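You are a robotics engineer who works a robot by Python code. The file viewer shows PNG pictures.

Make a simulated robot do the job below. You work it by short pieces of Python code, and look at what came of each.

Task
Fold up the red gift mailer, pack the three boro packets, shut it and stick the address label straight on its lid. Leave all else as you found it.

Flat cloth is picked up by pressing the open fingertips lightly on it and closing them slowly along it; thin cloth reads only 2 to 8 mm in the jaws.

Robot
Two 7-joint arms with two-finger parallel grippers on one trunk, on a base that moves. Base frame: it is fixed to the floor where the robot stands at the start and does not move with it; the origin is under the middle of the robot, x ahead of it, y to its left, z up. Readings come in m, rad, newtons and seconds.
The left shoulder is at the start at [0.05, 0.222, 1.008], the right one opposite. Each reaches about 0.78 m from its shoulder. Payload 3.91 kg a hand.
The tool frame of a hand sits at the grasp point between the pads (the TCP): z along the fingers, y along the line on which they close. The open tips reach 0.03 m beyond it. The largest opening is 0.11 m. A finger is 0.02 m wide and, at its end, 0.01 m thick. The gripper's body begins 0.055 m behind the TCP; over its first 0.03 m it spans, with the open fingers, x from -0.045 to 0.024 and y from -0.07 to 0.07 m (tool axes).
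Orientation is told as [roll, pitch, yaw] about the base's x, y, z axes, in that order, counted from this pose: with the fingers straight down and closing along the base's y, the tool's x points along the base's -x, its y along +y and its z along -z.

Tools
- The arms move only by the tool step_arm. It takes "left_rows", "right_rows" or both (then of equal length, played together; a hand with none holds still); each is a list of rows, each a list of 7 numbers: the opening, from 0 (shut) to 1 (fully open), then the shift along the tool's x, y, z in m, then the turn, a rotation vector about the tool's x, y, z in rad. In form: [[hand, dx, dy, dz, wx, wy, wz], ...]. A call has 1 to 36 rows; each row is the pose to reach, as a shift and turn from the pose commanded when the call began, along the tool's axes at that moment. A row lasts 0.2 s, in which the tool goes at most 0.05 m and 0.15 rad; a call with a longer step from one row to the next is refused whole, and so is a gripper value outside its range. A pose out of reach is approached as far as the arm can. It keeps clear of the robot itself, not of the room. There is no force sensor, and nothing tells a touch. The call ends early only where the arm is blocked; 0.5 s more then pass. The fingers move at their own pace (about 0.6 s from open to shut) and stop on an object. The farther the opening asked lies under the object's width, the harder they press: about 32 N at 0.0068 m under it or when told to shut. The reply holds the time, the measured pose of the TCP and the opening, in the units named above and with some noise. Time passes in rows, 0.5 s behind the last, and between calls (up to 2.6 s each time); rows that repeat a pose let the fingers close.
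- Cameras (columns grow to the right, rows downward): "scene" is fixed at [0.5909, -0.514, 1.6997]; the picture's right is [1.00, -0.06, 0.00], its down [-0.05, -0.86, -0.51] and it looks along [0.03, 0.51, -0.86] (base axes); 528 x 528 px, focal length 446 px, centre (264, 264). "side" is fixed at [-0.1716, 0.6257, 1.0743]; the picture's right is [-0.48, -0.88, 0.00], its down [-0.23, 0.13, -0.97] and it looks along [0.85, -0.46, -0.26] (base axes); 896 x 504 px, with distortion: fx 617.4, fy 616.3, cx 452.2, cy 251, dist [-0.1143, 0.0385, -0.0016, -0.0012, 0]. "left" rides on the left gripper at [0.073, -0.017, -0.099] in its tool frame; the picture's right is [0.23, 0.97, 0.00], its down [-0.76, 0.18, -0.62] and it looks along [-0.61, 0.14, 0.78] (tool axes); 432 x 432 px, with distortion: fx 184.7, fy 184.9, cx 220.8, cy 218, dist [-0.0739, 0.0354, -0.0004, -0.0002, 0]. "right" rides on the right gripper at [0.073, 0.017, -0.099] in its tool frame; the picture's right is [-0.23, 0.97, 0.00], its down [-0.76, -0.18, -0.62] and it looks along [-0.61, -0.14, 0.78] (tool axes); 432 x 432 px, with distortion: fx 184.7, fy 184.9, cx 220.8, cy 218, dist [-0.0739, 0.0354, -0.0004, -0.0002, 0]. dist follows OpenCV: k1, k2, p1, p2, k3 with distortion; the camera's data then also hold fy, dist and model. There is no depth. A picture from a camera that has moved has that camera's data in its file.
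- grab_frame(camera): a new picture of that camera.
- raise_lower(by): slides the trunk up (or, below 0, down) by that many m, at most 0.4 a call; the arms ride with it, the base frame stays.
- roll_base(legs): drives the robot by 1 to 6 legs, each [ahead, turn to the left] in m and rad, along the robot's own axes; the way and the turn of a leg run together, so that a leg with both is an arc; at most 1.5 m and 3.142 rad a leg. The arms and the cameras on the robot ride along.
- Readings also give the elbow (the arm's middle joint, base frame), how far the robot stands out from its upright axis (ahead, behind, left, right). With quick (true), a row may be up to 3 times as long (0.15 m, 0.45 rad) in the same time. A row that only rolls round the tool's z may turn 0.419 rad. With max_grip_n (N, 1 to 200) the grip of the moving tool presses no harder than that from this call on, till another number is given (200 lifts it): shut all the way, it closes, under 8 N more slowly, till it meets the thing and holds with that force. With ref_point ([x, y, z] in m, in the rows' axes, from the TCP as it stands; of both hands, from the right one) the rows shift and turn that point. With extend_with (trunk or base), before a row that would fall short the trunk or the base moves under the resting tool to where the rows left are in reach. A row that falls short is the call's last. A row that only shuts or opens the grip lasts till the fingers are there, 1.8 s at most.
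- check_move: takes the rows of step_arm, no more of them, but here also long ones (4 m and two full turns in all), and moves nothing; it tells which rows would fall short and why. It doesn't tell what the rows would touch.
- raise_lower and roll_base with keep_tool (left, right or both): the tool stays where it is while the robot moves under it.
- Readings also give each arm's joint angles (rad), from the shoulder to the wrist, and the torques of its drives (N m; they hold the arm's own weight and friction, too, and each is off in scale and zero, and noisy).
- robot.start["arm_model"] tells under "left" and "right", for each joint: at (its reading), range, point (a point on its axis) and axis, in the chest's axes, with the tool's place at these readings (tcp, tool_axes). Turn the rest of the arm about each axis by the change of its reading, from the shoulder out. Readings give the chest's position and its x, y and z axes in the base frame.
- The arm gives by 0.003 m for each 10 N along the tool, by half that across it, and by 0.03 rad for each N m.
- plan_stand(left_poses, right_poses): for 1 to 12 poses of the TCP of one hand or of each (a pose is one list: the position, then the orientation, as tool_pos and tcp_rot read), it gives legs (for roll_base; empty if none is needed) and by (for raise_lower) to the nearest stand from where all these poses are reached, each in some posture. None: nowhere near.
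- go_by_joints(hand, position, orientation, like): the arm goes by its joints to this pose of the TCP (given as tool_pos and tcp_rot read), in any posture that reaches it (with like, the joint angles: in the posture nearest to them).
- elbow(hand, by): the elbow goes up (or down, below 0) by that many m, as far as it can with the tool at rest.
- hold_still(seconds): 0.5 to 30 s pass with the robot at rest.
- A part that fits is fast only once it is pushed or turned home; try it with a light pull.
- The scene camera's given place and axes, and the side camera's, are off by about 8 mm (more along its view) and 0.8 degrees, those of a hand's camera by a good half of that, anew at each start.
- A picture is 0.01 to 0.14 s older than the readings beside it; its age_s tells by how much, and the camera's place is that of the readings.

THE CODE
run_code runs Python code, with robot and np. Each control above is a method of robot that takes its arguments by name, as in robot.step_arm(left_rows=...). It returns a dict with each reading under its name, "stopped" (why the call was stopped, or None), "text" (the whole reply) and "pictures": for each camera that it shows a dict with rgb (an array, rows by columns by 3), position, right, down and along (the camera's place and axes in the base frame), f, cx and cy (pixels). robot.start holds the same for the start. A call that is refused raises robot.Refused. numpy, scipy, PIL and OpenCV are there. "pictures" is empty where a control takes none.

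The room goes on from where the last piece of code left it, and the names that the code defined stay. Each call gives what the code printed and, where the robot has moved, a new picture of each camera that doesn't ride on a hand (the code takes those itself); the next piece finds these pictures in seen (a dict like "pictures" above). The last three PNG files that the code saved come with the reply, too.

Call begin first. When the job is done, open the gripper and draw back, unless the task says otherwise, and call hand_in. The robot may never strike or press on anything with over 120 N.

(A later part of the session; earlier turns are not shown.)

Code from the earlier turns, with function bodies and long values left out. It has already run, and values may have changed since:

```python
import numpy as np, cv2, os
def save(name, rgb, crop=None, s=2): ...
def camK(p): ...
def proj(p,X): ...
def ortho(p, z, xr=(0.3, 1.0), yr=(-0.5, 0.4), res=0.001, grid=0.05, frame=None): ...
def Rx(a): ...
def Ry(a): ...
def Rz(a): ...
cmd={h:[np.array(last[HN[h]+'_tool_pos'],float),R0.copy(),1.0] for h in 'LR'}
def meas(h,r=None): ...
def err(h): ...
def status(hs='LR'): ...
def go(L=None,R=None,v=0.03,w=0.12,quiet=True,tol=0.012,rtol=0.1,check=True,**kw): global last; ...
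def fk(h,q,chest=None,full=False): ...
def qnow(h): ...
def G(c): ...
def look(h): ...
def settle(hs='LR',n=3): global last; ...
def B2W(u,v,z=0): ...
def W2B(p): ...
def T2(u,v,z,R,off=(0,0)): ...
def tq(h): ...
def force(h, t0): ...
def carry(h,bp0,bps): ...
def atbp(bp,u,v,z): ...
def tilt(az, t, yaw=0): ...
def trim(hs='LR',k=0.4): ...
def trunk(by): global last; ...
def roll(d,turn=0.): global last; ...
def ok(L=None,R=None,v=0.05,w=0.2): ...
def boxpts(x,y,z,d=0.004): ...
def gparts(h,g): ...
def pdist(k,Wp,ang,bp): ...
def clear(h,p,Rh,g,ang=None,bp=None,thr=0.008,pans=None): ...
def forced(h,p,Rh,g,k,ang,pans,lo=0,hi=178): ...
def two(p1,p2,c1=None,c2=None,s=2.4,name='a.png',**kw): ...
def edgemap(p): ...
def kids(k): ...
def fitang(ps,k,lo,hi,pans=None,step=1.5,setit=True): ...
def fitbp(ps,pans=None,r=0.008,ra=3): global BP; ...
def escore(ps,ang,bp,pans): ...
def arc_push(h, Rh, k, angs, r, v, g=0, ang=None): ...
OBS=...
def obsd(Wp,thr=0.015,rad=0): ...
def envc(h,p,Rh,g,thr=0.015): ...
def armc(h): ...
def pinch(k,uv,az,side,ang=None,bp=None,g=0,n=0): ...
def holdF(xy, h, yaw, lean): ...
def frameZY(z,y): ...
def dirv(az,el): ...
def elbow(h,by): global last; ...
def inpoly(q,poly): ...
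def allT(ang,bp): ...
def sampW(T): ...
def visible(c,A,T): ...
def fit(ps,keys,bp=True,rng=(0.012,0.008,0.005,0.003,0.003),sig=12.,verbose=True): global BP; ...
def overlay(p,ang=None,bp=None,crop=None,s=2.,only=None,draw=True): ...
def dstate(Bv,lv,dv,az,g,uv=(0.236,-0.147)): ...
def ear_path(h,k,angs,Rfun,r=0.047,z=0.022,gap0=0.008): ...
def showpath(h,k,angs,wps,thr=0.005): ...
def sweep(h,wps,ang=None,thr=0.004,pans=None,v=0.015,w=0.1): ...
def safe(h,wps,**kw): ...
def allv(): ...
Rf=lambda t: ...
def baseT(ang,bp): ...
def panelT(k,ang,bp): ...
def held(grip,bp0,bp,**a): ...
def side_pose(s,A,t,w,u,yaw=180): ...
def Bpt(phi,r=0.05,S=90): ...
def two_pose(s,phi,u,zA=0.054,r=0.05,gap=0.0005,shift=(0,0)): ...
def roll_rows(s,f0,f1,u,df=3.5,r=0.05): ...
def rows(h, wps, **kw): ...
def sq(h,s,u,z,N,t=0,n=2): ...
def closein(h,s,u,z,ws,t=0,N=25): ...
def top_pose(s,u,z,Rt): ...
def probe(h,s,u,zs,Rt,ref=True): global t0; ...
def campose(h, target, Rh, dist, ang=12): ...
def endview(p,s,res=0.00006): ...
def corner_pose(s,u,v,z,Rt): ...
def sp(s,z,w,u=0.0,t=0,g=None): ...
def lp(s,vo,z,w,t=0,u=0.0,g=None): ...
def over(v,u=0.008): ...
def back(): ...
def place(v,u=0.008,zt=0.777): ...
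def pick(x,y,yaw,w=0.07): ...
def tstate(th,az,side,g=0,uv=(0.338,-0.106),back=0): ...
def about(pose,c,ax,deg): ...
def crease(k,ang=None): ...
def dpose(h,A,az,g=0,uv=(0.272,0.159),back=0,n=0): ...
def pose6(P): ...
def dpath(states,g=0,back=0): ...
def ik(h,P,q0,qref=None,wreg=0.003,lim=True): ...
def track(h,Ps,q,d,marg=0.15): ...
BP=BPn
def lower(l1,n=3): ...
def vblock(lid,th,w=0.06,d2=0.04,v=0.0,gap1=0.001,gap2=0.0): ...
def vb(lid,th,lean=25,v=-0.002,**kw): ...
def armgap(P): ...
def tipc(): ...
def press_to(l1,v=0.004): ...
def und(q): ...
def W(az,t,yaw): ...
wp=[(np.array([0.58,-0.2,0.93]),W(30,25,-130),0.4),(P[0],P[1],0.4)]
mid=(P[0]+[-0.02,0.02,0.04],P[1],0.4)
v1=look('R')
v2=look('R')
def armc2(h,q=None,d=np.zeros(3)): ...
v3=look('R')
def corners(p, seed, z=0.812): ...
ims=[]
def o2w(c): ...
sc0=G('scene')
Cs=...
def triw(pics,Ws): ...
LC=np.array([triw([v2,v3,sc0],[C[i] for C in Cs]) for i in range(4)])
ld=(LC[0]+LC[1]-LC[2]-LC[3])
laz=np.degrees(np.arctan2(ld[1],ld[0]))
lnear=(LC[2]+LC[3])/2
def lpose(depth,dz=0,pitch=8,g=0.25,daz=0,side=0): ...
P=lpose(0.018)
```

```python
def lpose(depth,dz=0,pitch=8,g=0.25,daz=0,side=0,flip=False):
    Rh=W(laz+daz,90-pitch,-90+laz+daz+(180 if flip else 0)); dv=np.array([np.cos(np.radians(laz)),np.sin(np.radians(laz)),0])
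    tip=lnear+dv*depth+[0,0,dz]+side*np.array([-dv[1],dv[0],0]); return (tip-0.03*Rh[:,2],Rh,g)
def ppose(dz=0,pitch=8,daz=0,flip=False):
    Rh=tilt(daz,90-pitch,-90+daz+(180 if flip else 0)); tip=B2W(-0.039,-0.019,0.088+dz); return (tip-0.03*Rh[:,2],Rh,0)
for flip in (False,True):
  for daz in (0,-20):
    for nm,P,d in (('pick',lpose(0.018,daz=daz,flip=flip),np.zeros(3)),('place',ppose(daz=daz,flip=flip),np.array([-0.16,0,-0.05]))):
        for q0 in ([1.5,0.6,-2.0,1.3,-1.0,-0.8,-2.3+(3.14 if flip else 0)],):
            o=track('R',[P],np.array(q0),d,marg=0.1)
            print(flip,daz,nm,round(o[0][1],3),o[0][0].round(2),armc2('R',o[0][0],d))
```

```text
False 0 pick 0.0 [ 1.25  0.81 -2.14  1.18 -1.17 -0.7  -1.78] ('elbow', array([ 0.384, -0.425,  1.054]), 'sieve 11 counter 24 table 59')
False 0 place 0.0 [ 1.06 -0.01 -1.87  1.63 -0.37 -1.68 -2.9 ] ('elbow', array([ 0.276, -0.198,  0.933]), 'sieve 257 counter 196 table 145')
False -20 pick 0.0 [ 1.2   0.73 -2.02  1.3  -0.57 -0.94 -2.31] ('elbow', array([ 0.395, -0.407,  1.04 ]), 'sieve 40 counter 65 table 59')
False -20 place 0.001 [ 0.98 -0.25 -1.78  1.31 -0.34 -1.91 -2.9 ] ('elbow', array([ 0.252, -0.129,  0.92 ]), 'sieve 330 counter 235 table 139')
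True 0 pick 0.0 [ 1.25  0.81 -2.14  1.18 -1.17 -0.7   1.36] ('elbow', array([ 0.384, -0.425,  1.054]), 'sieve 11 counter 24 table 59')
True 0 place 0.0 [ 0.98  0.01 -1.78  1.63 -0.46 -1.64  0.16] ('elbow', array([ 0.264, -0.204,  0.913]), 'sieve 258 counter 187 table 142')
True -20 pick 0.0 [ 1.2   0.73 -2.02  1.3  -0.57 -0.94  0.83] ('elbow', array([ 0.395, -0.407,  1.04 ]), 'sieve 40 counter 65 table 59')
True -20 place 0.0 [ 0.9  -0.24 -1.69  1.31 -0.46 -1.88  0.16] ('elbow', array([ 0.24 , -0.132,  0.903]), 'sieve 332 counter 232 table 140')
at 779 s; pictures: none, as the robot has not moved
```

```python
go(R=[(np.array([0.66,-0.24,0.95]),W(10,45,-100),0.25)],v=0.025,w=0.08); print(armc2('R'))
last=robot.roll_base(legs=[[-0.03,0]],keep_tool='both'); print(last['stopped'],last['robot x, y, heading']); settle(n=2); status()
DAZ=-8
Pp=lpose(-0.06,0.12,12,daz=DAZ,side=0.07); print(Pp[0])
o=track('R',[Pp],np.array([1.6,0.6,-2.3,1.3,-1.0,-0.8,-2.0]),np.zeros(3)); qg=o[0][0]; print(qg.round(2),o[0][1])
qa=qnow('R')
for s in np.linspace(0,1,6):
    qq=qa+(qg-qa)*s; p,Rh=fk('R',qq)[:2]; print(p.round(3),armc2('R',qq),envc('R',p,Rh,0.3,thr=0.04),clear('R',p,Rh,0.3,thr=0.04))
```

```text
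('elbow', array([ 0.331, -0.477,  1.098]), 'sieve 98 counter 148 table 295')
None [0.0958, 0.0005, -0.0]
L p [0.4669 0.36   0.969 ] rpy [-0.1 30.4 94.3] w 0.0 err mm [-0.  0.  0.] rot [0. 0. 0.] q [ 1.5   1.53 -1.51  1.83 -1.08  1.38 -1.26]
R p [ 0.6577 -0.2402  0.9495] rpy [ 43.5  14.3 -94.3] w 0.0271 err mm [-0.1 -0.   0. ] rot [ 0.  0. -0.] q [ 1.34  1.02 -1.46  1.86 -2.28  0.93 -0.35]
[ 0.6667 -0.2701  0.9401]
[ 1.78  0.93 -2.42  1.9  -0.39 -0.91 -2.44] 1.99529532636824e-05
[ 0.657 -0.241  0.951] ('elbow', array([ 0.317, -0.466,  1.101]), 'sieve 108 counter 151 table 297') [] []
[ 0.625 -0.16   0.935] ('elbow', array([ 0.323, -0.462,  1.111]), 'sieve 111 counter 158 table 275') [] []
[ 0.609 -0.116  0.949] ('elbow', array([ 0.329, -0.459,  1.123]), 'sieve 112 counter 161 table 252') [] []
[ 0.624 -0.12   0.965] ('elbow', array([ 0.333, -0.457,  1.135]), 'sieve 113 counter 159 table 231') [] []
[ 0.655 -0.173  0.963] ('elbow', array([ 0.335, -0.455,  1.148]), 'sieve 110 counter 153 table 211') [] []
[ 0.667 -0.27   0.94 ] ('elbow', array([ 0.336, -0.453,  1.162]), 'sieve 104 counter 141 table 195') [] []
at 783 s; pictures: scene, side
```

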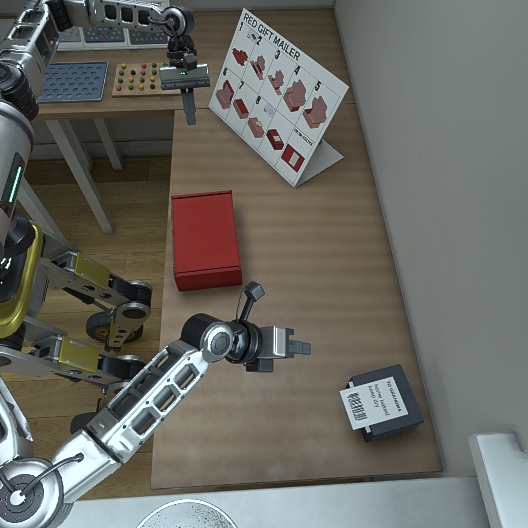

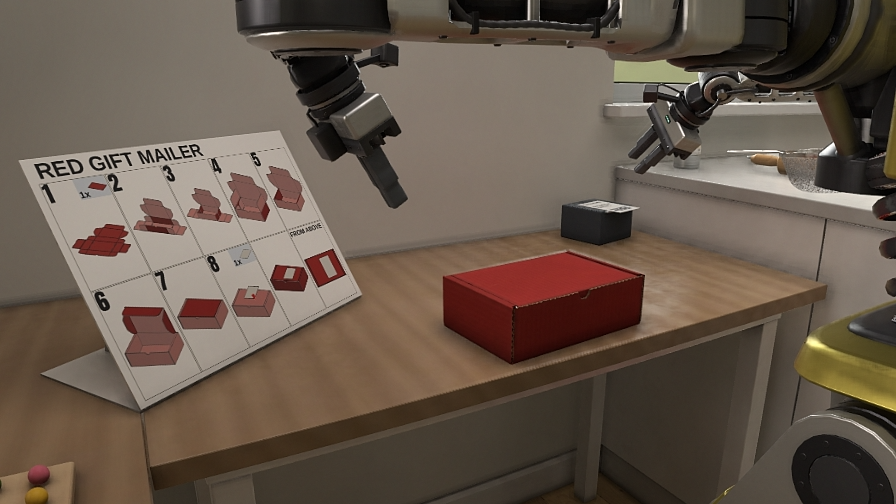

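```python
print([ (k,last[k]) for k in last if 'right' in k and ('rot' in k or 'pos' in k)], np.round(pose6(meas('R')),3))
v6=pose6(Pp)
last=robot.go_by_joints(hand='right',position=[float(x) for x in v6[:3]],orientation=[float(x) for x in v6[3:]],like=[float(x) for x in qg]); print(last['stopped'])
settle(n=2); status(); print(armc2('R'))
def creep(wps,v=0.015,minc=20):
    for w in wps:
        go(R=[w],v=v,w=0.08); a=armc2('R'); print(np.round(w[0],3),a,qnow('R').round(2))
        if min(float(a[2].split()[1]),float(a[2].split()[3]))<minc: print('near'); return False
    return True
creep([lpose(-0.05,0.08,10,daz=DAZ,side=0.04),lpose(-0.04,0.05,9,daz=DAZ,side=0.02)],minc=45)
```

```text
[('right_tool_pos', [0.6577, -0.2402, 0.9495]), ('right_tcp_rot', [0.76, 0.249, -1.646])] [ 0.658 -0.24   0.95   0.76   0.249 -1.646]
None
L p [0.4671 0.3597 0.9687] rpy [-0.1 30.4 94.3] w 0.0 err mm [ 0. -0.  0.] rot [0. 0. 0.] q [ 1.47  1.53 -1.49  1.83 -1.08  1.38 -1.26]
R p [ 0.6667 -0.2701  0.9403] rpy [ 78.2   0.  -85.9] w 0.0271 err mm [0. 0. 0.] rot [-0.  0.  0.] q [ 1.75  0.95 -2.37  1.9  -0.4  -0.9  -2.46]
('elbow', array([ 0.333, -0.456,  1.156]), 'sieve 101 counter 139 table 194')
[ 0.682 -0.297  0.899] ('elbow', array([ 0.325, -0.461,  1.109]), 'sieve 60 counter 91 table 149') [ 1.46  0.99 -2.14  1.71 -0.6  -0.82 -2.41]
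[ 0.696 -0.315  0.869] ('elbow', array([ 0.332, -0.453,  1.091]), 'sieve 40 counter 64 table 115') [ 1.36  0.94 -2.12  1.55 -0.74 -0.79 -2.26]
near
at 789 s; pictures: scene, side
```

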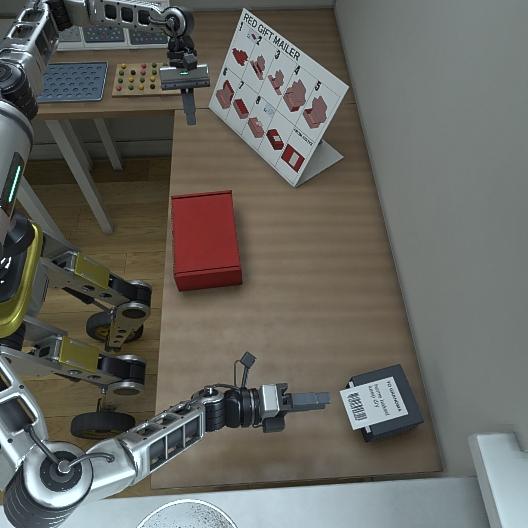

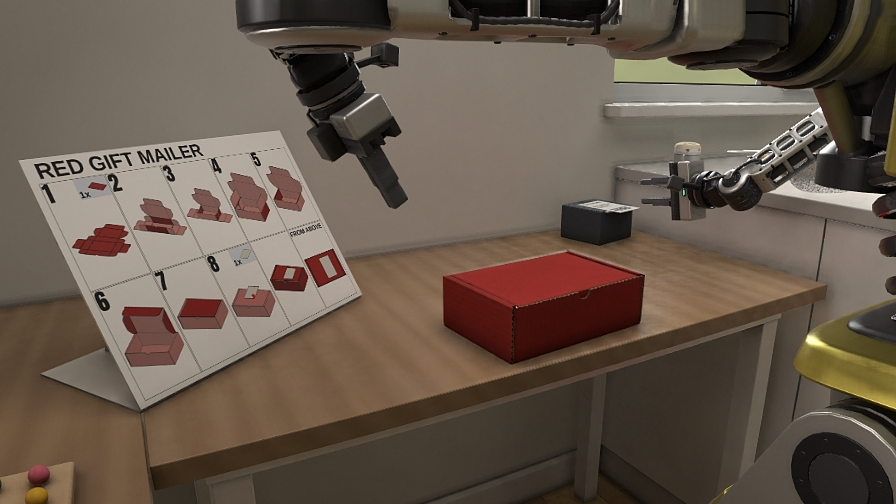

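```python
last=robot.elbow(hand='right',by=0.04); print(last['stopped'],armc2('R'),qnow('R').round(2))
if creep([lpose(-0.025,0.025,8,daz=DAZ,side=0.008)],minc=35):
    last=robot.elbow(hand='right',by=0.03); print(last['stopped'],armc2('R'),qnow('R').round(2))
    creep([lpose(-0.012,0.002,8,daz=DAZ,side=0.0)],minc=25)
status('R')
pr=look('R')
im=overlay(pr,s=4,crop=(130,60,350,280),draw=False)
for q in proj(pr,LC): cv2.circle(im,(int((q[0]-130+0.5)*4),int((q[1]-60+0.5)*4)),4,(255,0,0),1)
save('a.png',im,None,1); save('b.png',G('side')['rgb'],(540,150,780,270),6)
```

```text
None ('elbow', array([ 0.365, -0.427,  1.128]), 'sieve 53 counter 74 table 114') [ 1.58  0.8  -2.5   1.55 -0.67 -0.92 -2.05]
[ 0.713 -0.324  0.843] ('elbow', array([ 0.365, -0.422,  1.095]), 'sieve 39 counter 55 table 85') [ 1.44  0.78 -2.38  1.38 -0.76 -0.88 -2.  ]
None ('elbow', array([ 0.382, -0.405,  1.112]), 'sieve 48 counter 61 table 85') [ 1.52  0.7  -2.56  1.38 -0.7  -0.95 -1.89]
[ 0.728 -0.329  0.82 ] ('elbow', array([ 0.379, -0.402,  1.079]), 'sieve 40 counter 51 table 61') [ 1.37  0.7  -2.41  1.23 -0.79 -0.88 -1.88]
R p [ 0.7262 -0.328   0.8193] rpy [ 81.7   0.1 -86.3] w 0.0271 err mm [-1.5  0.8 -0.7] rot [ 0.001  0.005 -0.003] q [ 1.37  0.7  -2.41  1.23 -0.79 -0.88 -1.88]
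at 793 s; pictures: scene, side, a.png, b.png
```

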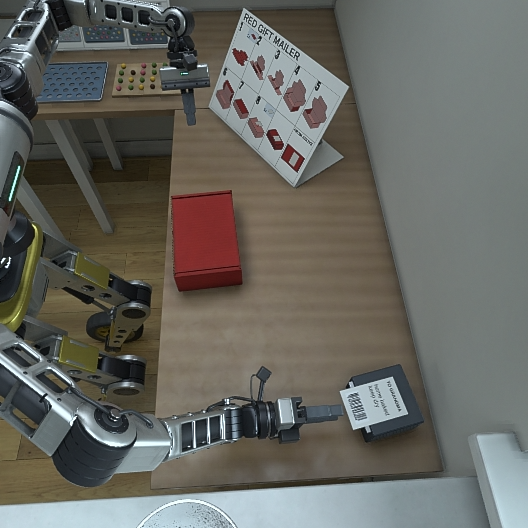

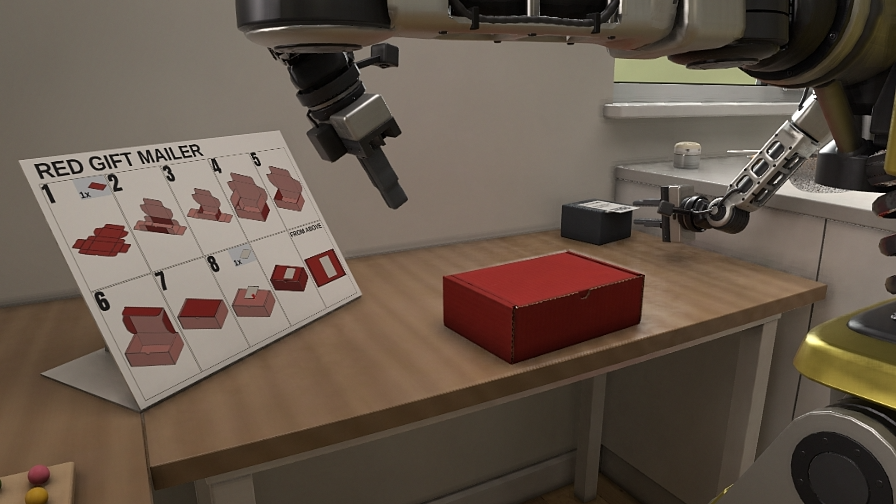

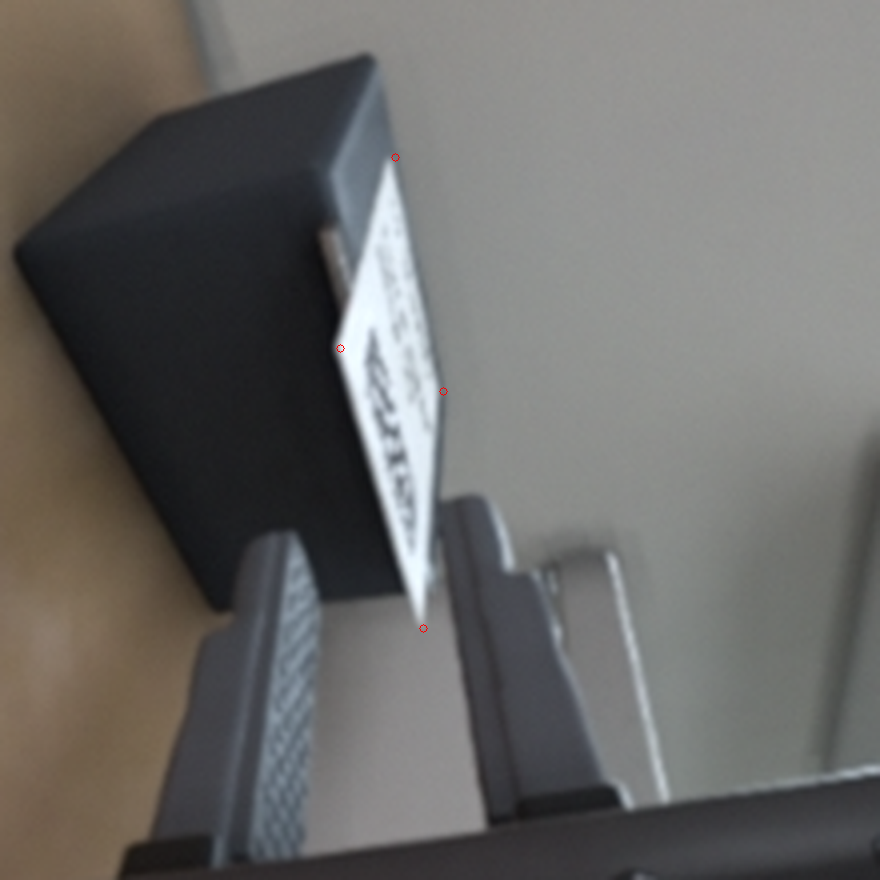

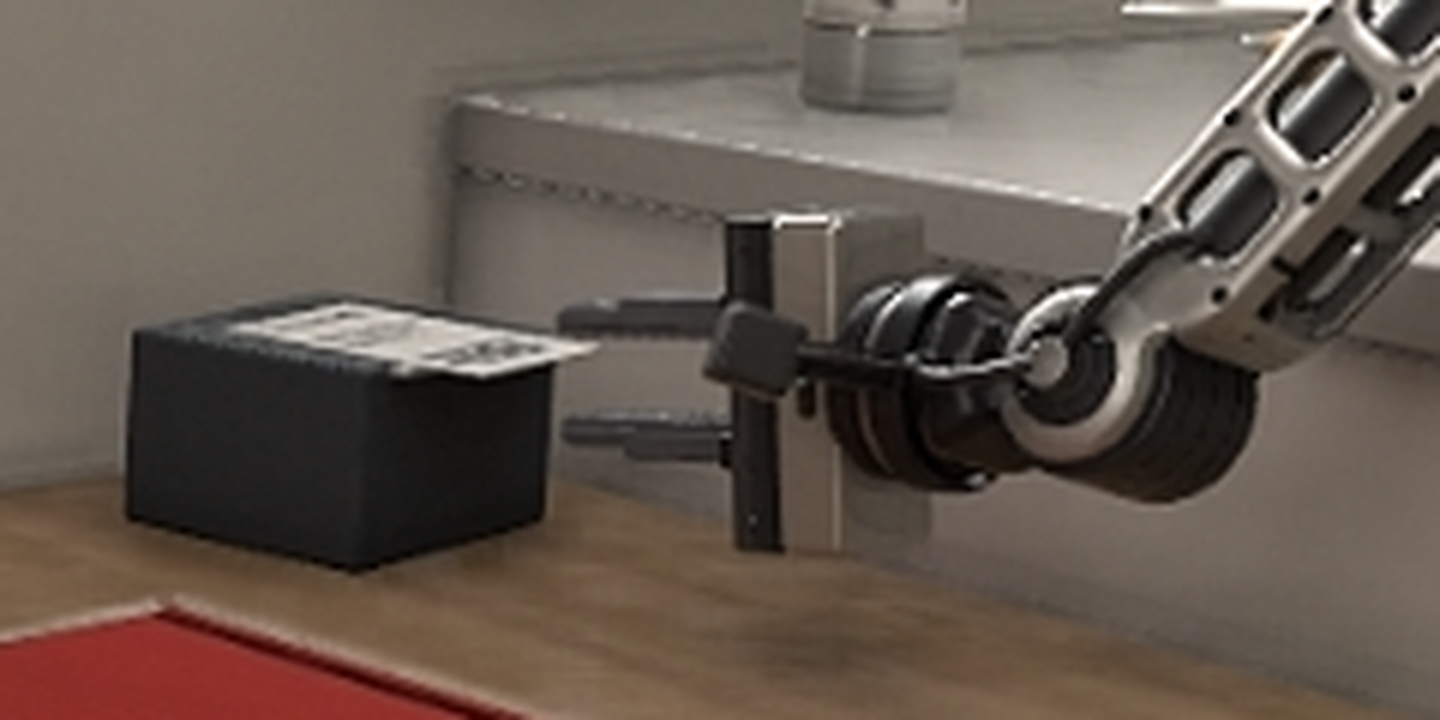

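```python
print(clear('R',*lpose(0.018,-0.0008,5,daz=DAZ),thr=0.02))
creep([lpose(0.002,0.0,6,daz=DAZ,g=0.18)],v=0.008)
e=err('R')[0]; print(e)
Pk=lpose(0.0175,-0.0008,5,daz=DAZ,g=0.18); Pk=(Pk[0]-0.6*e,Pk[1],Pk[2])
creep([Pk],v=0.005); status('R'); print(meas('R')[0]-lpose(0.0175,-0.0008,5,daz=DAZ)[0])
pr0=look('R')
save('b.png',pr0['rgb'],(130,60,350,280),4)
```

```text
['body/table 10.7']
[ 0.741 -0.326  0.817] ('elbow', array([ 0.382, -0.39 ,  1.064]), 'sieve 44 counter 53 table 53') [ 1.31  0.65 -2.34  1.11 -0.83 -0.86 -1.85]
[-0.0003  0.0001 -0.001 ]
[ 0.757 -0.323  0.816] ('elbow', array([ 0.378, -0.387,  1.046]), 'sieve 45 counter 53 table 49') [ 1.23  0.64 -2.19  1.02 -0.92 -0.79 -1.86]
R p [ 0.7562 -0.3232  0.815 ] rpy [ 84.4  -0.3 -86.4] w 0.02 err mm [-0.3 -0.3 -1.3] rot [-0.006  0.01  -0.004] q [ 1.23  0.64 -2.19  1.02 -0.92 -0.79 -1.86]
[-0.0001 -0.0004 -0.0007]
at 795 s; pictures: scene, side, b.png
```

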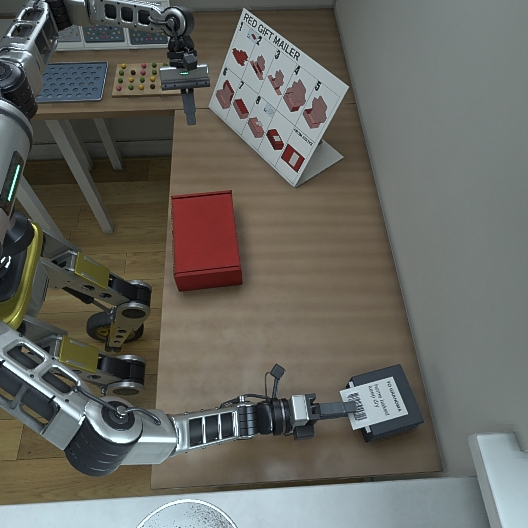

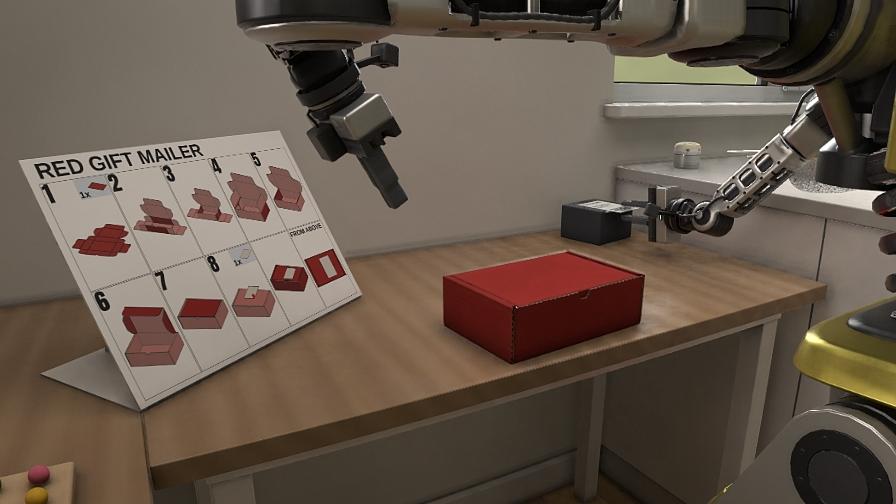

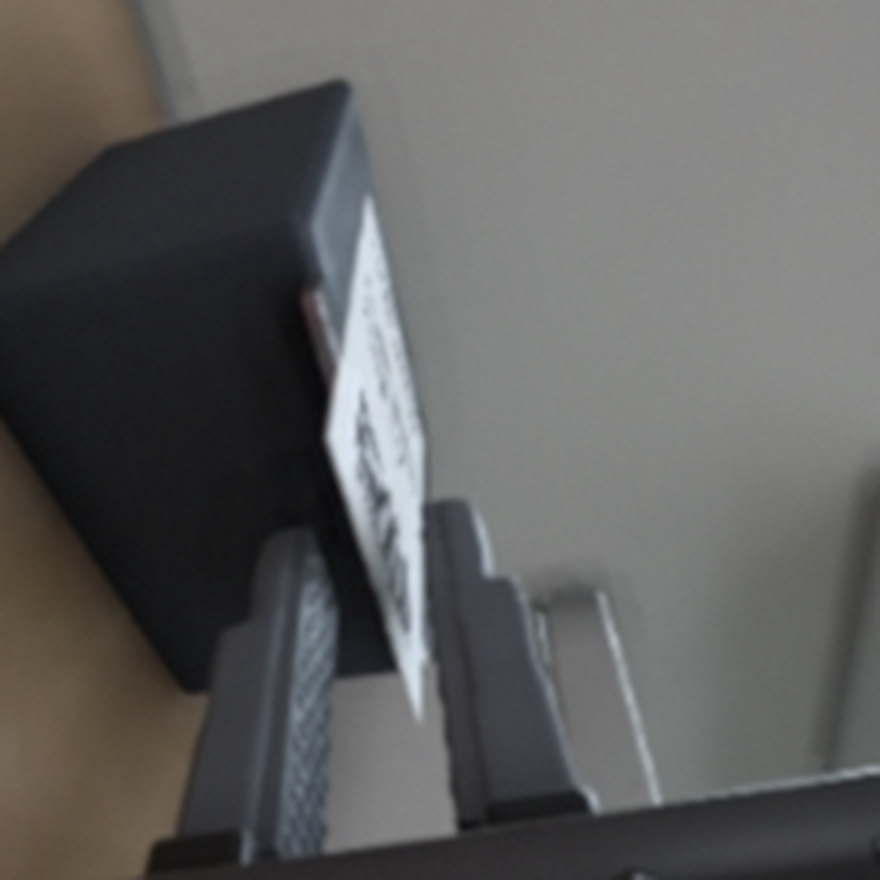

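```python
p,Rh,g=cmd['R']; p=p+[0,0,0.001]
go(R=[(p,Rh,0.1),(p,Rh,0.05)]); go(R=[(p,Rh,0.0)]*3,max_grip_n=200); status('R')
pr1=look('R'); t0=tq('R')
go(R=[(p+[0,0,0.008],Rh,0.0)],v=0.002); status('R'); print(force('R',t0))
pr2=look('R')
save('a.png',np.hstack([overlay(q,s=4,crop=(130,60,350,280),draw=False) for q in (pr1,pr2)]),None,1); save('b.png',G('side')['rgb'],(540,150,780,270),6)
```

```text
R p [ 0.7555 -0.3217  0.8198] rpy [ 86.   -0.1 -86.5] w 0.0001 err mm [-1.   1.2  2.5] rot [-0.001 -0.018 -0.006] q [ 1.22  0.64 -2.18  1.01 -0.93 -0.82 -1.85]
R p [ 0.7551 -0.3244  0.8254] rpy [ 85.1  -0.3 -86.5] w 0.0001 err mm [-1.4 -1.5  0.1] rot [-0.005 -0.002 -0.006] q [ 1.24  0.66 -2.18  1.05 -0.91 -0.8  -1.88]
[-1.1353  0.2584  3.9946]
at 797 s; pictures: scene, side, a.png, b.png
```

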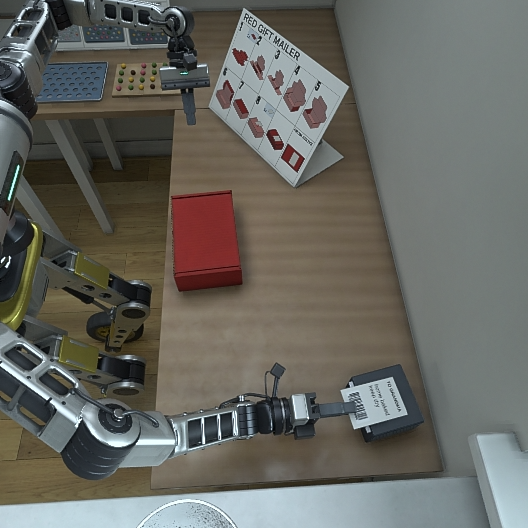

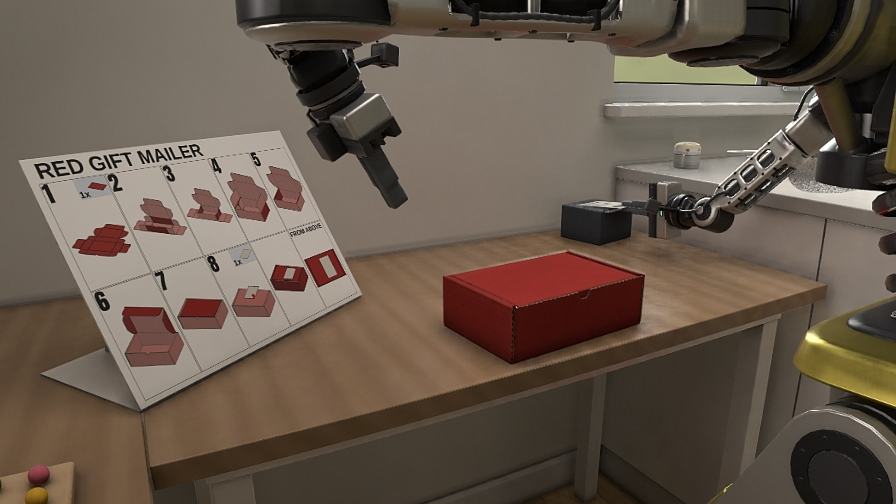

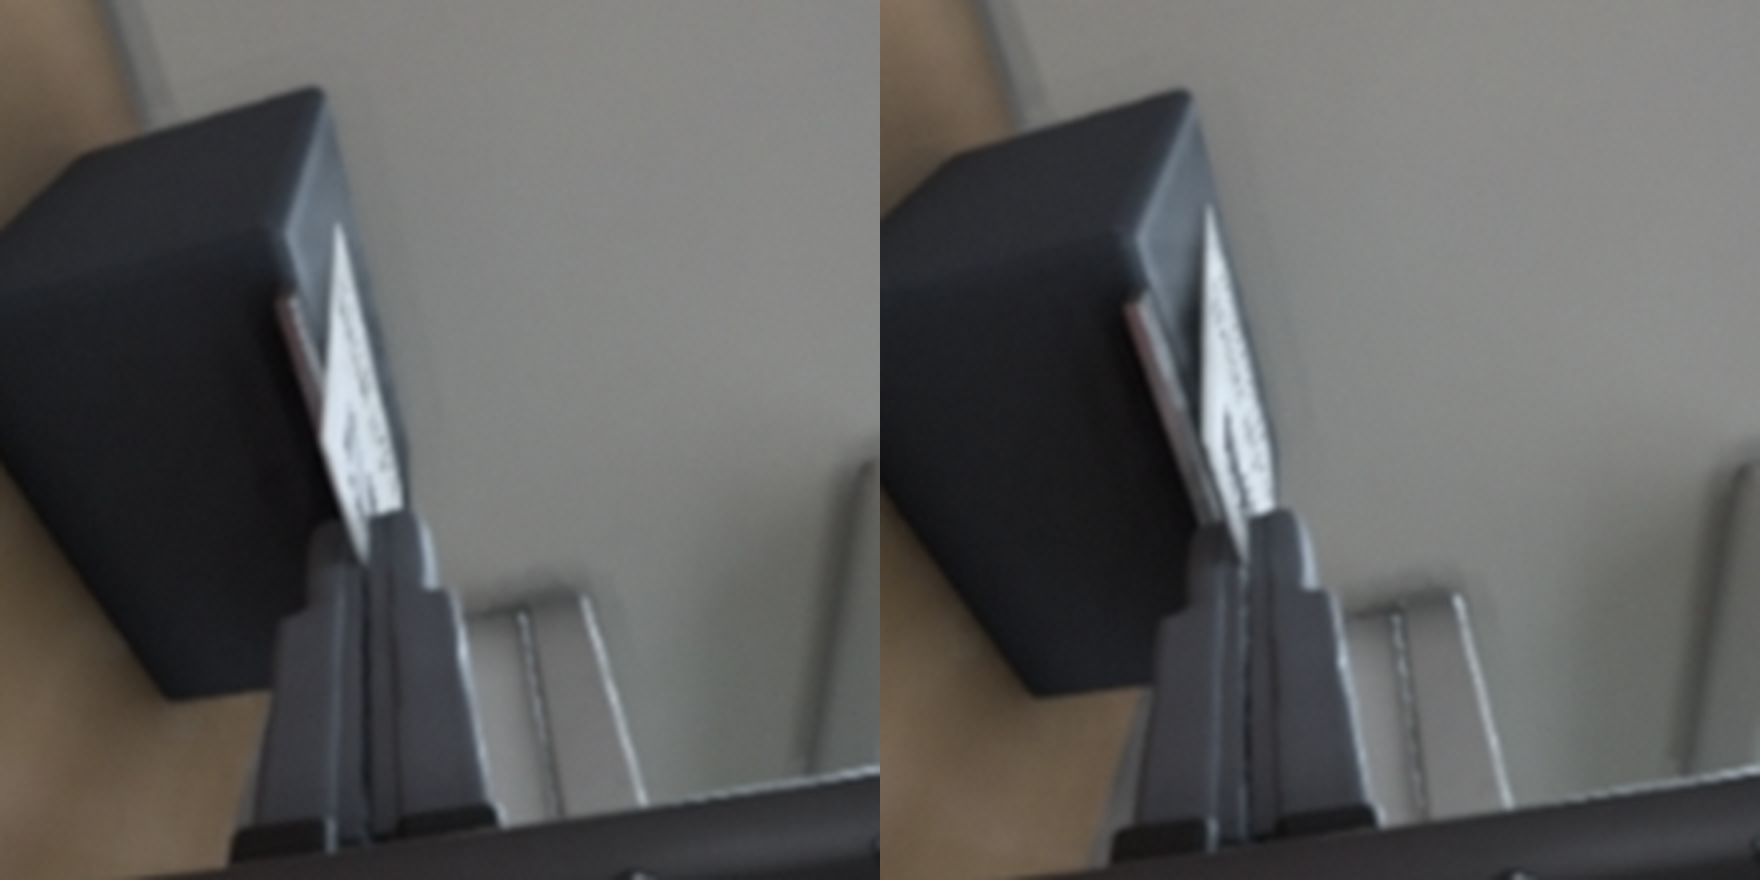

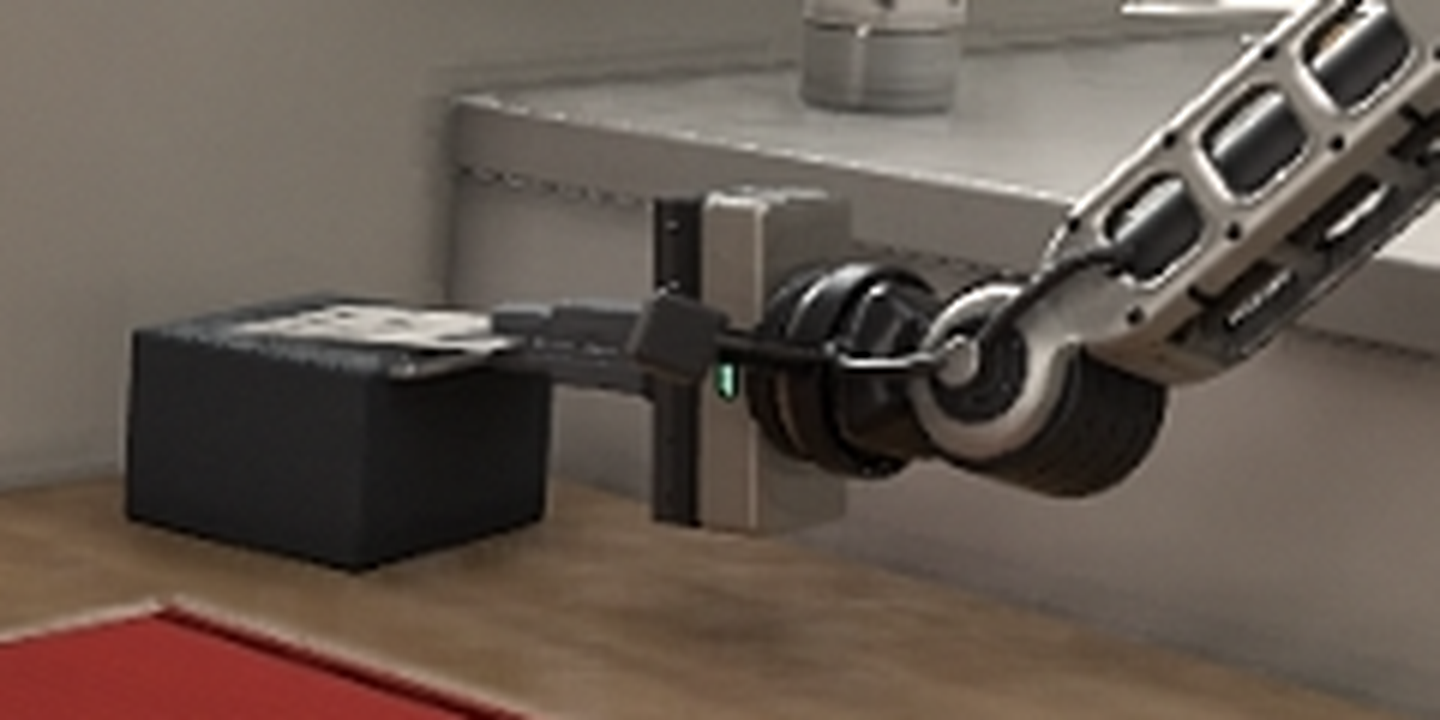

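```python
go(R=[(p+[0,0,0.025],Rh,0.0)],v=0.004); status('R')
go(R=[(p+[-0.02,0.02,0.07],Rh,0.0)],v=0.012); print(armc2('R'))
pr2=look('R')
save('a.png',overlay(pr2,s=4,crop=(130,60,350,280),draw=False),None,1); save('b.png',G('side')['rgb'],(540,130,780,260),6)
```

```text
R p [ 0.7562 -0.3208  0.8422] rpy [ 84.8  -0.1 -86.3] w 0.0001 err mm [-0.3  2.1 -0.1] rot [-0.002  0.003 -0.003] q [ 1.29  0.7  -2.18  1.12 -0.88 -0.78 -1.94]
('elbow', array([ 0.361, -0.425,  1.095]), 'sieve 52 counter 81 table 119')
at 800 s; pictures: scene, side, a.png, b.png
```

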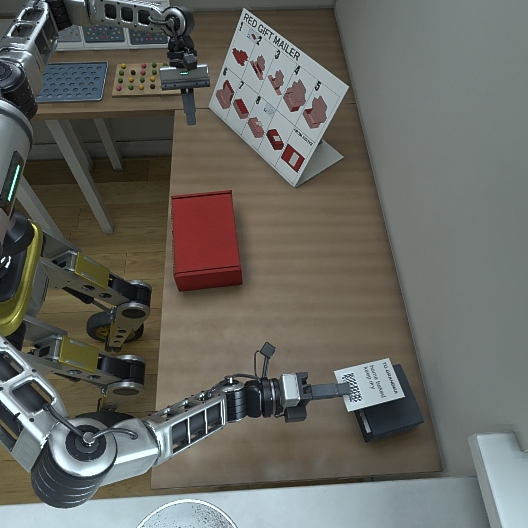

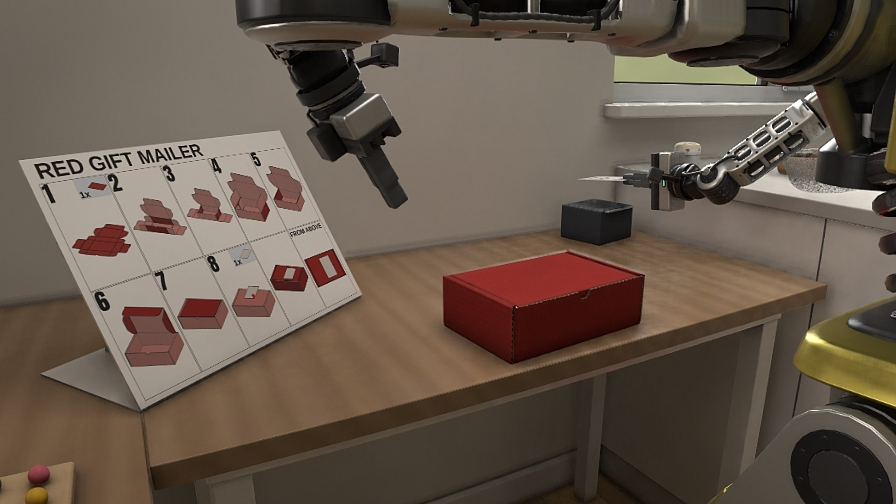

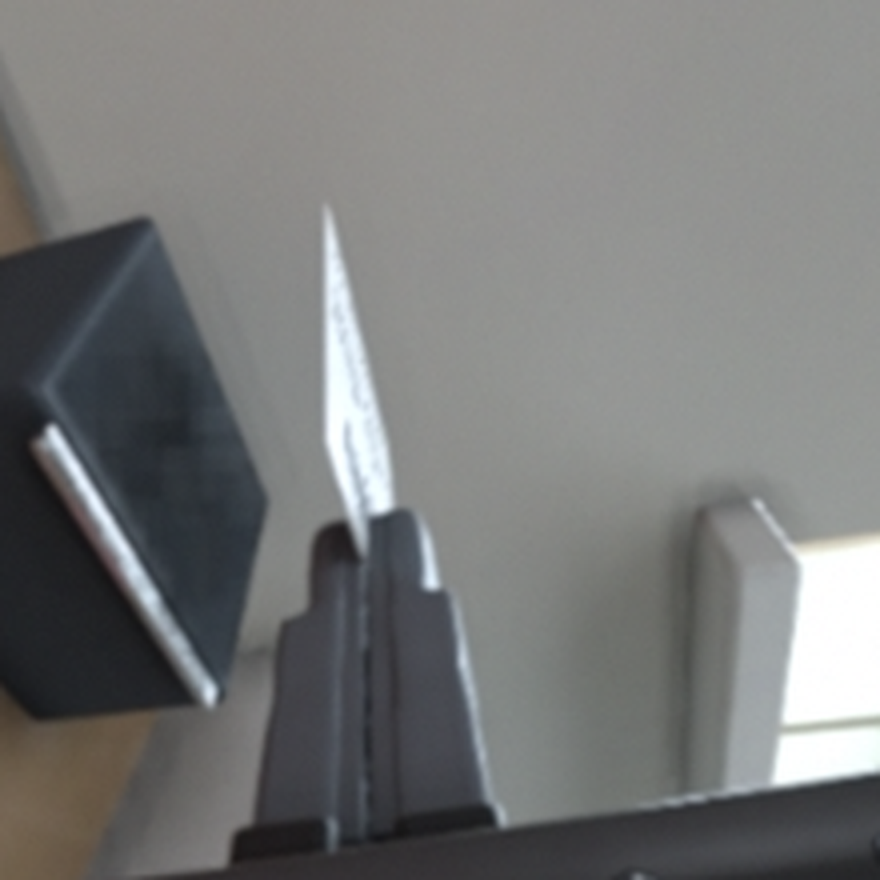

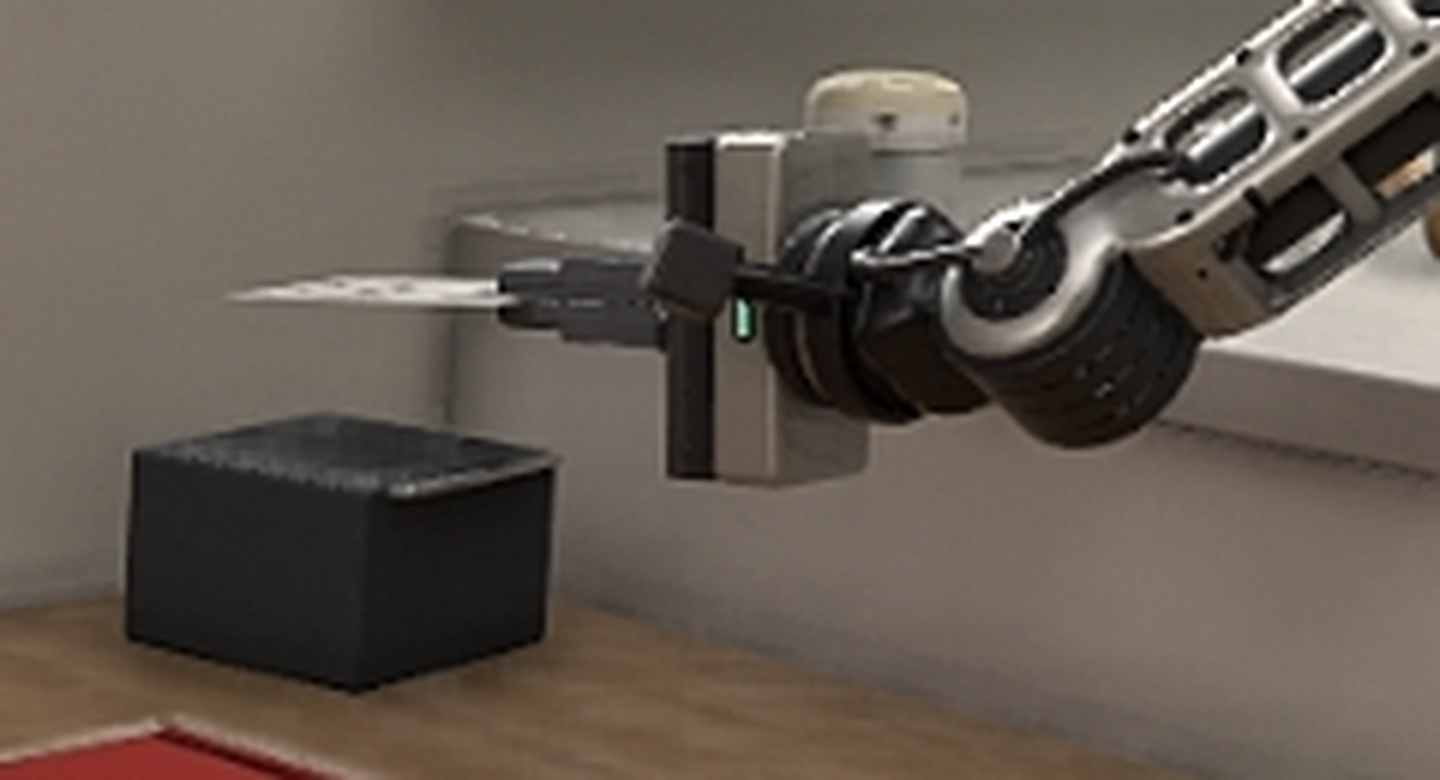

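```python
go(R=[(np.array([0.70,-0.16,0.92]),Rh,0.0)],v=0.025); print(armc2('R')); status('R')
def ppose(dz=0,pitch=9,daz=DAZ):
    Rh=Rz(BP[2])@Ry(pitch)@Rz(daz)@Rz(-BP[2])@tilt(0,90,-90); tip=B2W(-0.039,-0.019,0.090+dz); return (tip-0.03*Rh[:,2],Rh,0)
print(ppose()[0],ppose()[1].round(2))
RLp=tilt(-90,25,90); Lp=(T2(0.05,-0.019,0.075,RLp),RLp,0)
for d in [(-0.1,0,0),(-0.14,0,0),(-0.14,0,-0.06),(-0.18,0,-0.06),(-0.14,0,-0.12),(-0.18,0,-0.12)]:
    d=np.array(d); o=track('R',[ppose(0.06),ppose(),(ppose()[0]-[0.04,0,0],ppose()[1])],qnow('R'),d,marg=0.08); ol=track('L',[Lp],qnow('L'),d)
    print(d,np.round([x[1] for x in o],3),o[1][0].round(2),o[2][0].round(2),armc2('R',o[1][0],d)[1:],'L',round(ol[0][1],3),ol[0][0][3].round(2))
print(last['chest position'])
```

```text
('elbow', array([ 0.396, -0.383,  1.097]), 'sieve 110 counter 153 table 152')
R p [ 0.6996 -0.1617  0.9205] rpy [ 84.9  -0.1 -86.5] w 0.0001 err mm [-0.4 -1.7  0.5] rot [-0.001  0.002 -0.005] q [ 1.44  0.63 -2.09  1.69 -0.41 -1.12 -2.54]
[0.4208 0.0963 0.8358] [[ 0.06  0.16  0.99]
 [ 1.    0.01 -0.06]
 [-0.02  0.99 -0.15]]
[-0.1  0.   0. ] [0. 0. 0.] [ 1.01 -0.18 -2.03  1.43 -0.26 -1.82 -2.73] [ 0.93 -0.18 -2.03  1.51 -0.35 -1.93 -2.78] (array([ 0.289, -0.151,  0.98 ]), 'sieve 294 counter 252 table 149') L 0.0 1.23
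[-0.14  0.    0.  ] [0. 0. 0.] [ 1.05 -0.17 -2.01  1.33 -0.23 -1.7  -2.72] [ 1.02 -0.18 -2.04  1.43 -0.25 -1.83 -2.72] (array([ 0.255, -0.151,  0.989]), 'sieve 310 counter 254 table 149') L 0.0 0.94
[-0.14  0.   -0.06] [0. 0. 0.] [ 1.19 -0.15 -1.96  1.51 -0.13 -1.79 -2.79] [ 1.16 -0.17 -1.98  1.61 -0.15 -1.92 -2.78] (array([ 0.276, -0.159,  0.965]), 'sieve 292 counter 234 table 149') L 0.0 1.03
[-0.18  0.   -0.06] [0. 0. 0.] [ 1.21 -0.14 -1.95  1.39 -0.11 -1.66 -2.78] [ 1.19 -0.15 -1.96  1.51 -0.13 -1.79 -2.78] (array([ 0.239, -0.16 ,  0.973]), 'sieve 310 counter 235 table 149') L 0.0 0.63
[-0.14  0.   -0.12] [0.    0.    0.047] [ 1.33 -0.13 -1.9   1.64 -0.01 -1.86 -2.83] [ 1.22 -0.11 -1.84  1.74 -0.15 -1.93 -2.92] (array([ 0.291, -0.162,  0.947]), 'sieve 282 counter 205 table 147') L 0.0 1.06
[-0.18  0.   -0.12] [0. 0. 0.] [ 1.36 -0.12 -1.89  1.53  0.01 -1.72 -2.83] [ 1.34 -0.14 -1.9   1.64 -0.   -1.86 -2.82] (array([ 0.254, -0.166,  0.954]), 'sieve 297 counter 205 table 149') L 0.0 0.68
[0.0978, 0.0004, 1.1413]
at 802 s; pictures: scene, side
```

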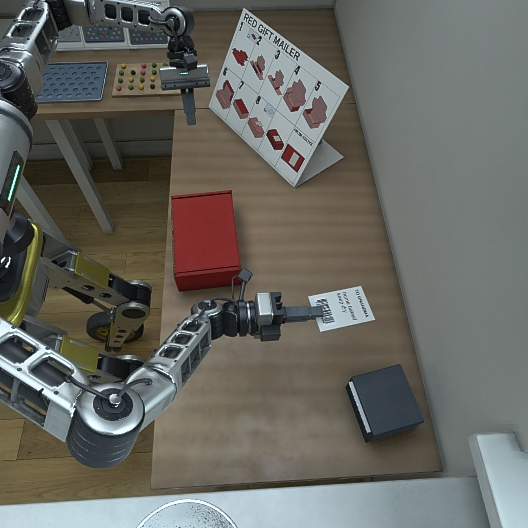

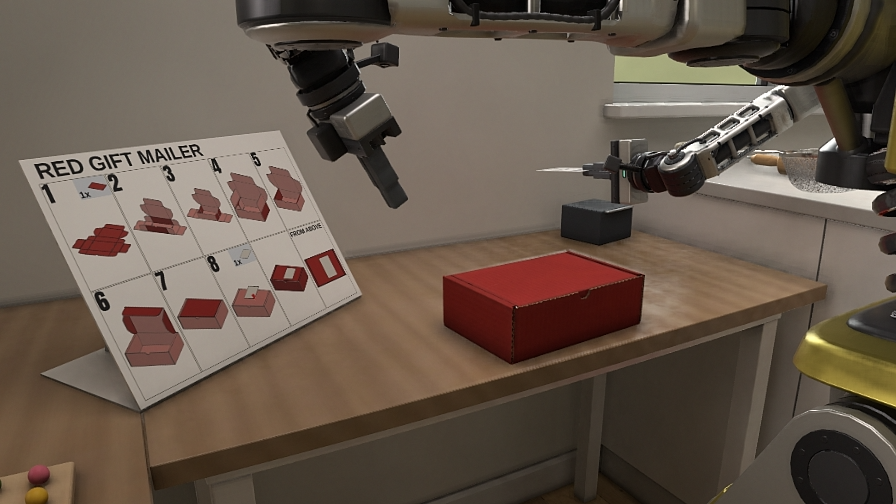

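```python
last=robot.roll_base(legs=[[-0.15,0]]); print(last['stopped'],last['robot x, y, heading']); settle(n=2); status()
P1=ppose(0.07); P2=ppose(0.03)
wp=[(np.array([0.44,-0.03,0.92]),P1[1],0),P1,P2]
print(ok(R=wp+[ppose(0),(ppose()[0]-[0.04,0,-0.003],P1[1],0)]))
print(clear('R',*ppose(0),thr=0.012))
safe('R',wp,v=0.02,w=0.08); status('R'); print(armc2('R'))
```

```text
None [-0.0542, -0.0009, 0.001]
L p [0.3161 0.36   0.9687] rpy [-0.1 30.3 94.4] w 0.0 err mm [-0. -0.  0.] rot [-0.  0.  0.] q [ 1.46  1.53 -1.49  1.82 -1.08  1.37 -1.26]
R p [ 0.55   -0.1602  0.9205] rpy [ 84.9  -0.1 -86.4] w 0.0001 err mm [ 0.2 -0.3  0. ] rot [-0. -0.  0.] q [ 1.44  0.63 -2.09  1.69 -0.41 -1.12 -2.54]
(True, 'every row is in reach')
['f-/F 7.9', 'f-/lid 7.7', 'f-/T 9.6']
R p [0.4219 0.095  0.8662] rpy [ 81.3  -1.1 -93.4] w 0.0001 err mm [ 1.1 -1.3  0.4] rot [ 0.002 -0.004  0.001] q [ 1.12 -0.16 -1.98  1.4  -0.18 -1.72 -2.75]
('elbow', array([ 0.257, -0.158,  1.008]), 'sieve 306 counter 256 table 169')
at 809 s; pictures: scene, side
```

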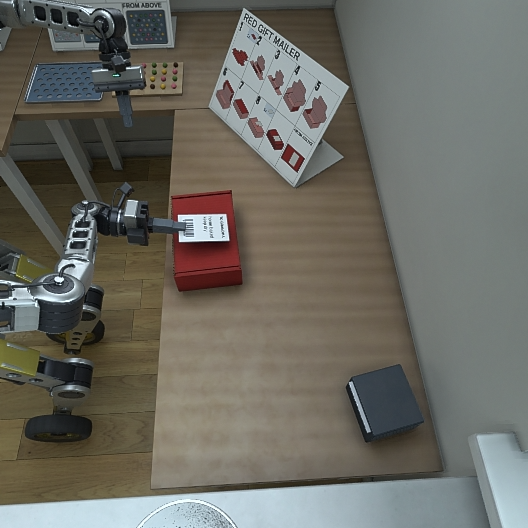

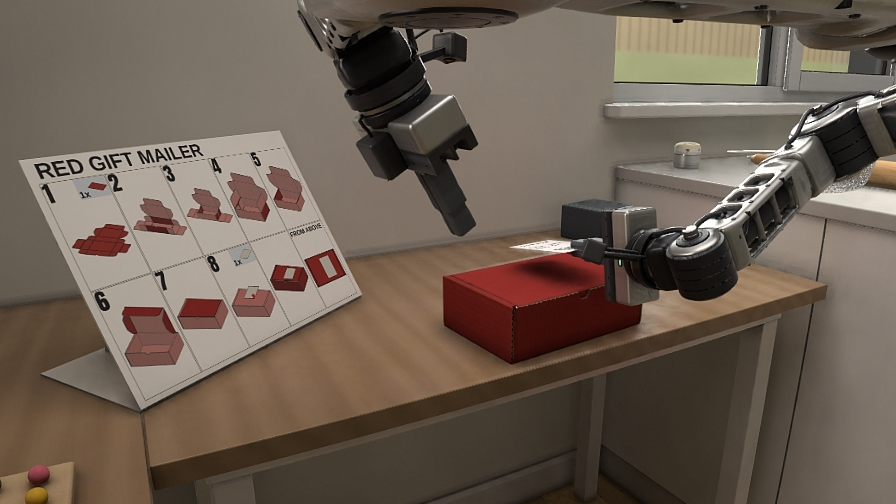

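```python
Rl=tilt(-90,42,90)
cam=B2W(0.015,0.075,0.28); Pl=(cam-Rl@np.array([0.073,-0.017,-0.099]),Rl,0.0); print(Pl[0],W2B(Pl[0]+0.03*Rl[:,2]))
wp=[(np.array([0.47,0.3,0.97]),Rl,0.0),Pl]; print(ok(L=wp)); safe('L',wp,v=0.025); status()
ps=allv(); fit(ps,['lid'],sig=3,rng=(0.004,0.003,0.003))
def labW(P,par):
    # label corners from the tool pose; par = (side, near end, turn, droop, offset)
    s,z0,a,dr_,y0=par; M=Ry(a)@Rx(dr_)
    c=np.array([[0.038,0,0.1143],[-0.038,0,0.1143],[-0.038,0,0],[0.038,0,0]])@M.T+[s,y0,z0]
    return c@P[1].T+P[0]
par=[0.0,0.0125,8,0,0]
ims=[]
for pic,cr,s in ((ps[2],(100,20,340,260),4),(ps[0],(160,180,256,276),10)):
    im=overlay(pic,s=s,crop=cr)
    for q in proj(pic,labW(meas('R'),par)): cv2.circle(im,(int((q[0]-cr[0]+0.5)*s),int((q[1]-cr[1]+0.5)*s)),5,(0,0,255),1)
    ims.append(im)
save('a.png',np.hstack(ims),None,1)
```

```text
[0.4809 0.179  0.8988] [-0.002   0.0429  0.1353]
(True, 'every row is in reach')
L p [0.4822 0.1806 0.9001] rpy [-0.2 41.9 94.2] w 0.0 err mm [1.3 1.6 1.3] rot [ 0.002 -0.003 -0.001] q [ 1.3   0.79 -1.48  1.28 -1.03  1.09 -1.24]
R p [0.4219 0.095  0.8663] rpy [ 81.3  -1.1 -93.4] w 0.0001 err mm [ 1.1 -1.3  0.5] rot [ 0.002 -0.004  0.001] q [ 1.12 -0.16 -1.99  1.39 -0.19 -1.71 -2.75]
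BP [0.487  0.1166 4.4823] {'lid': 90.7} n 647 med 0.4
at 813 s; pictures: scene, side, a.png
```

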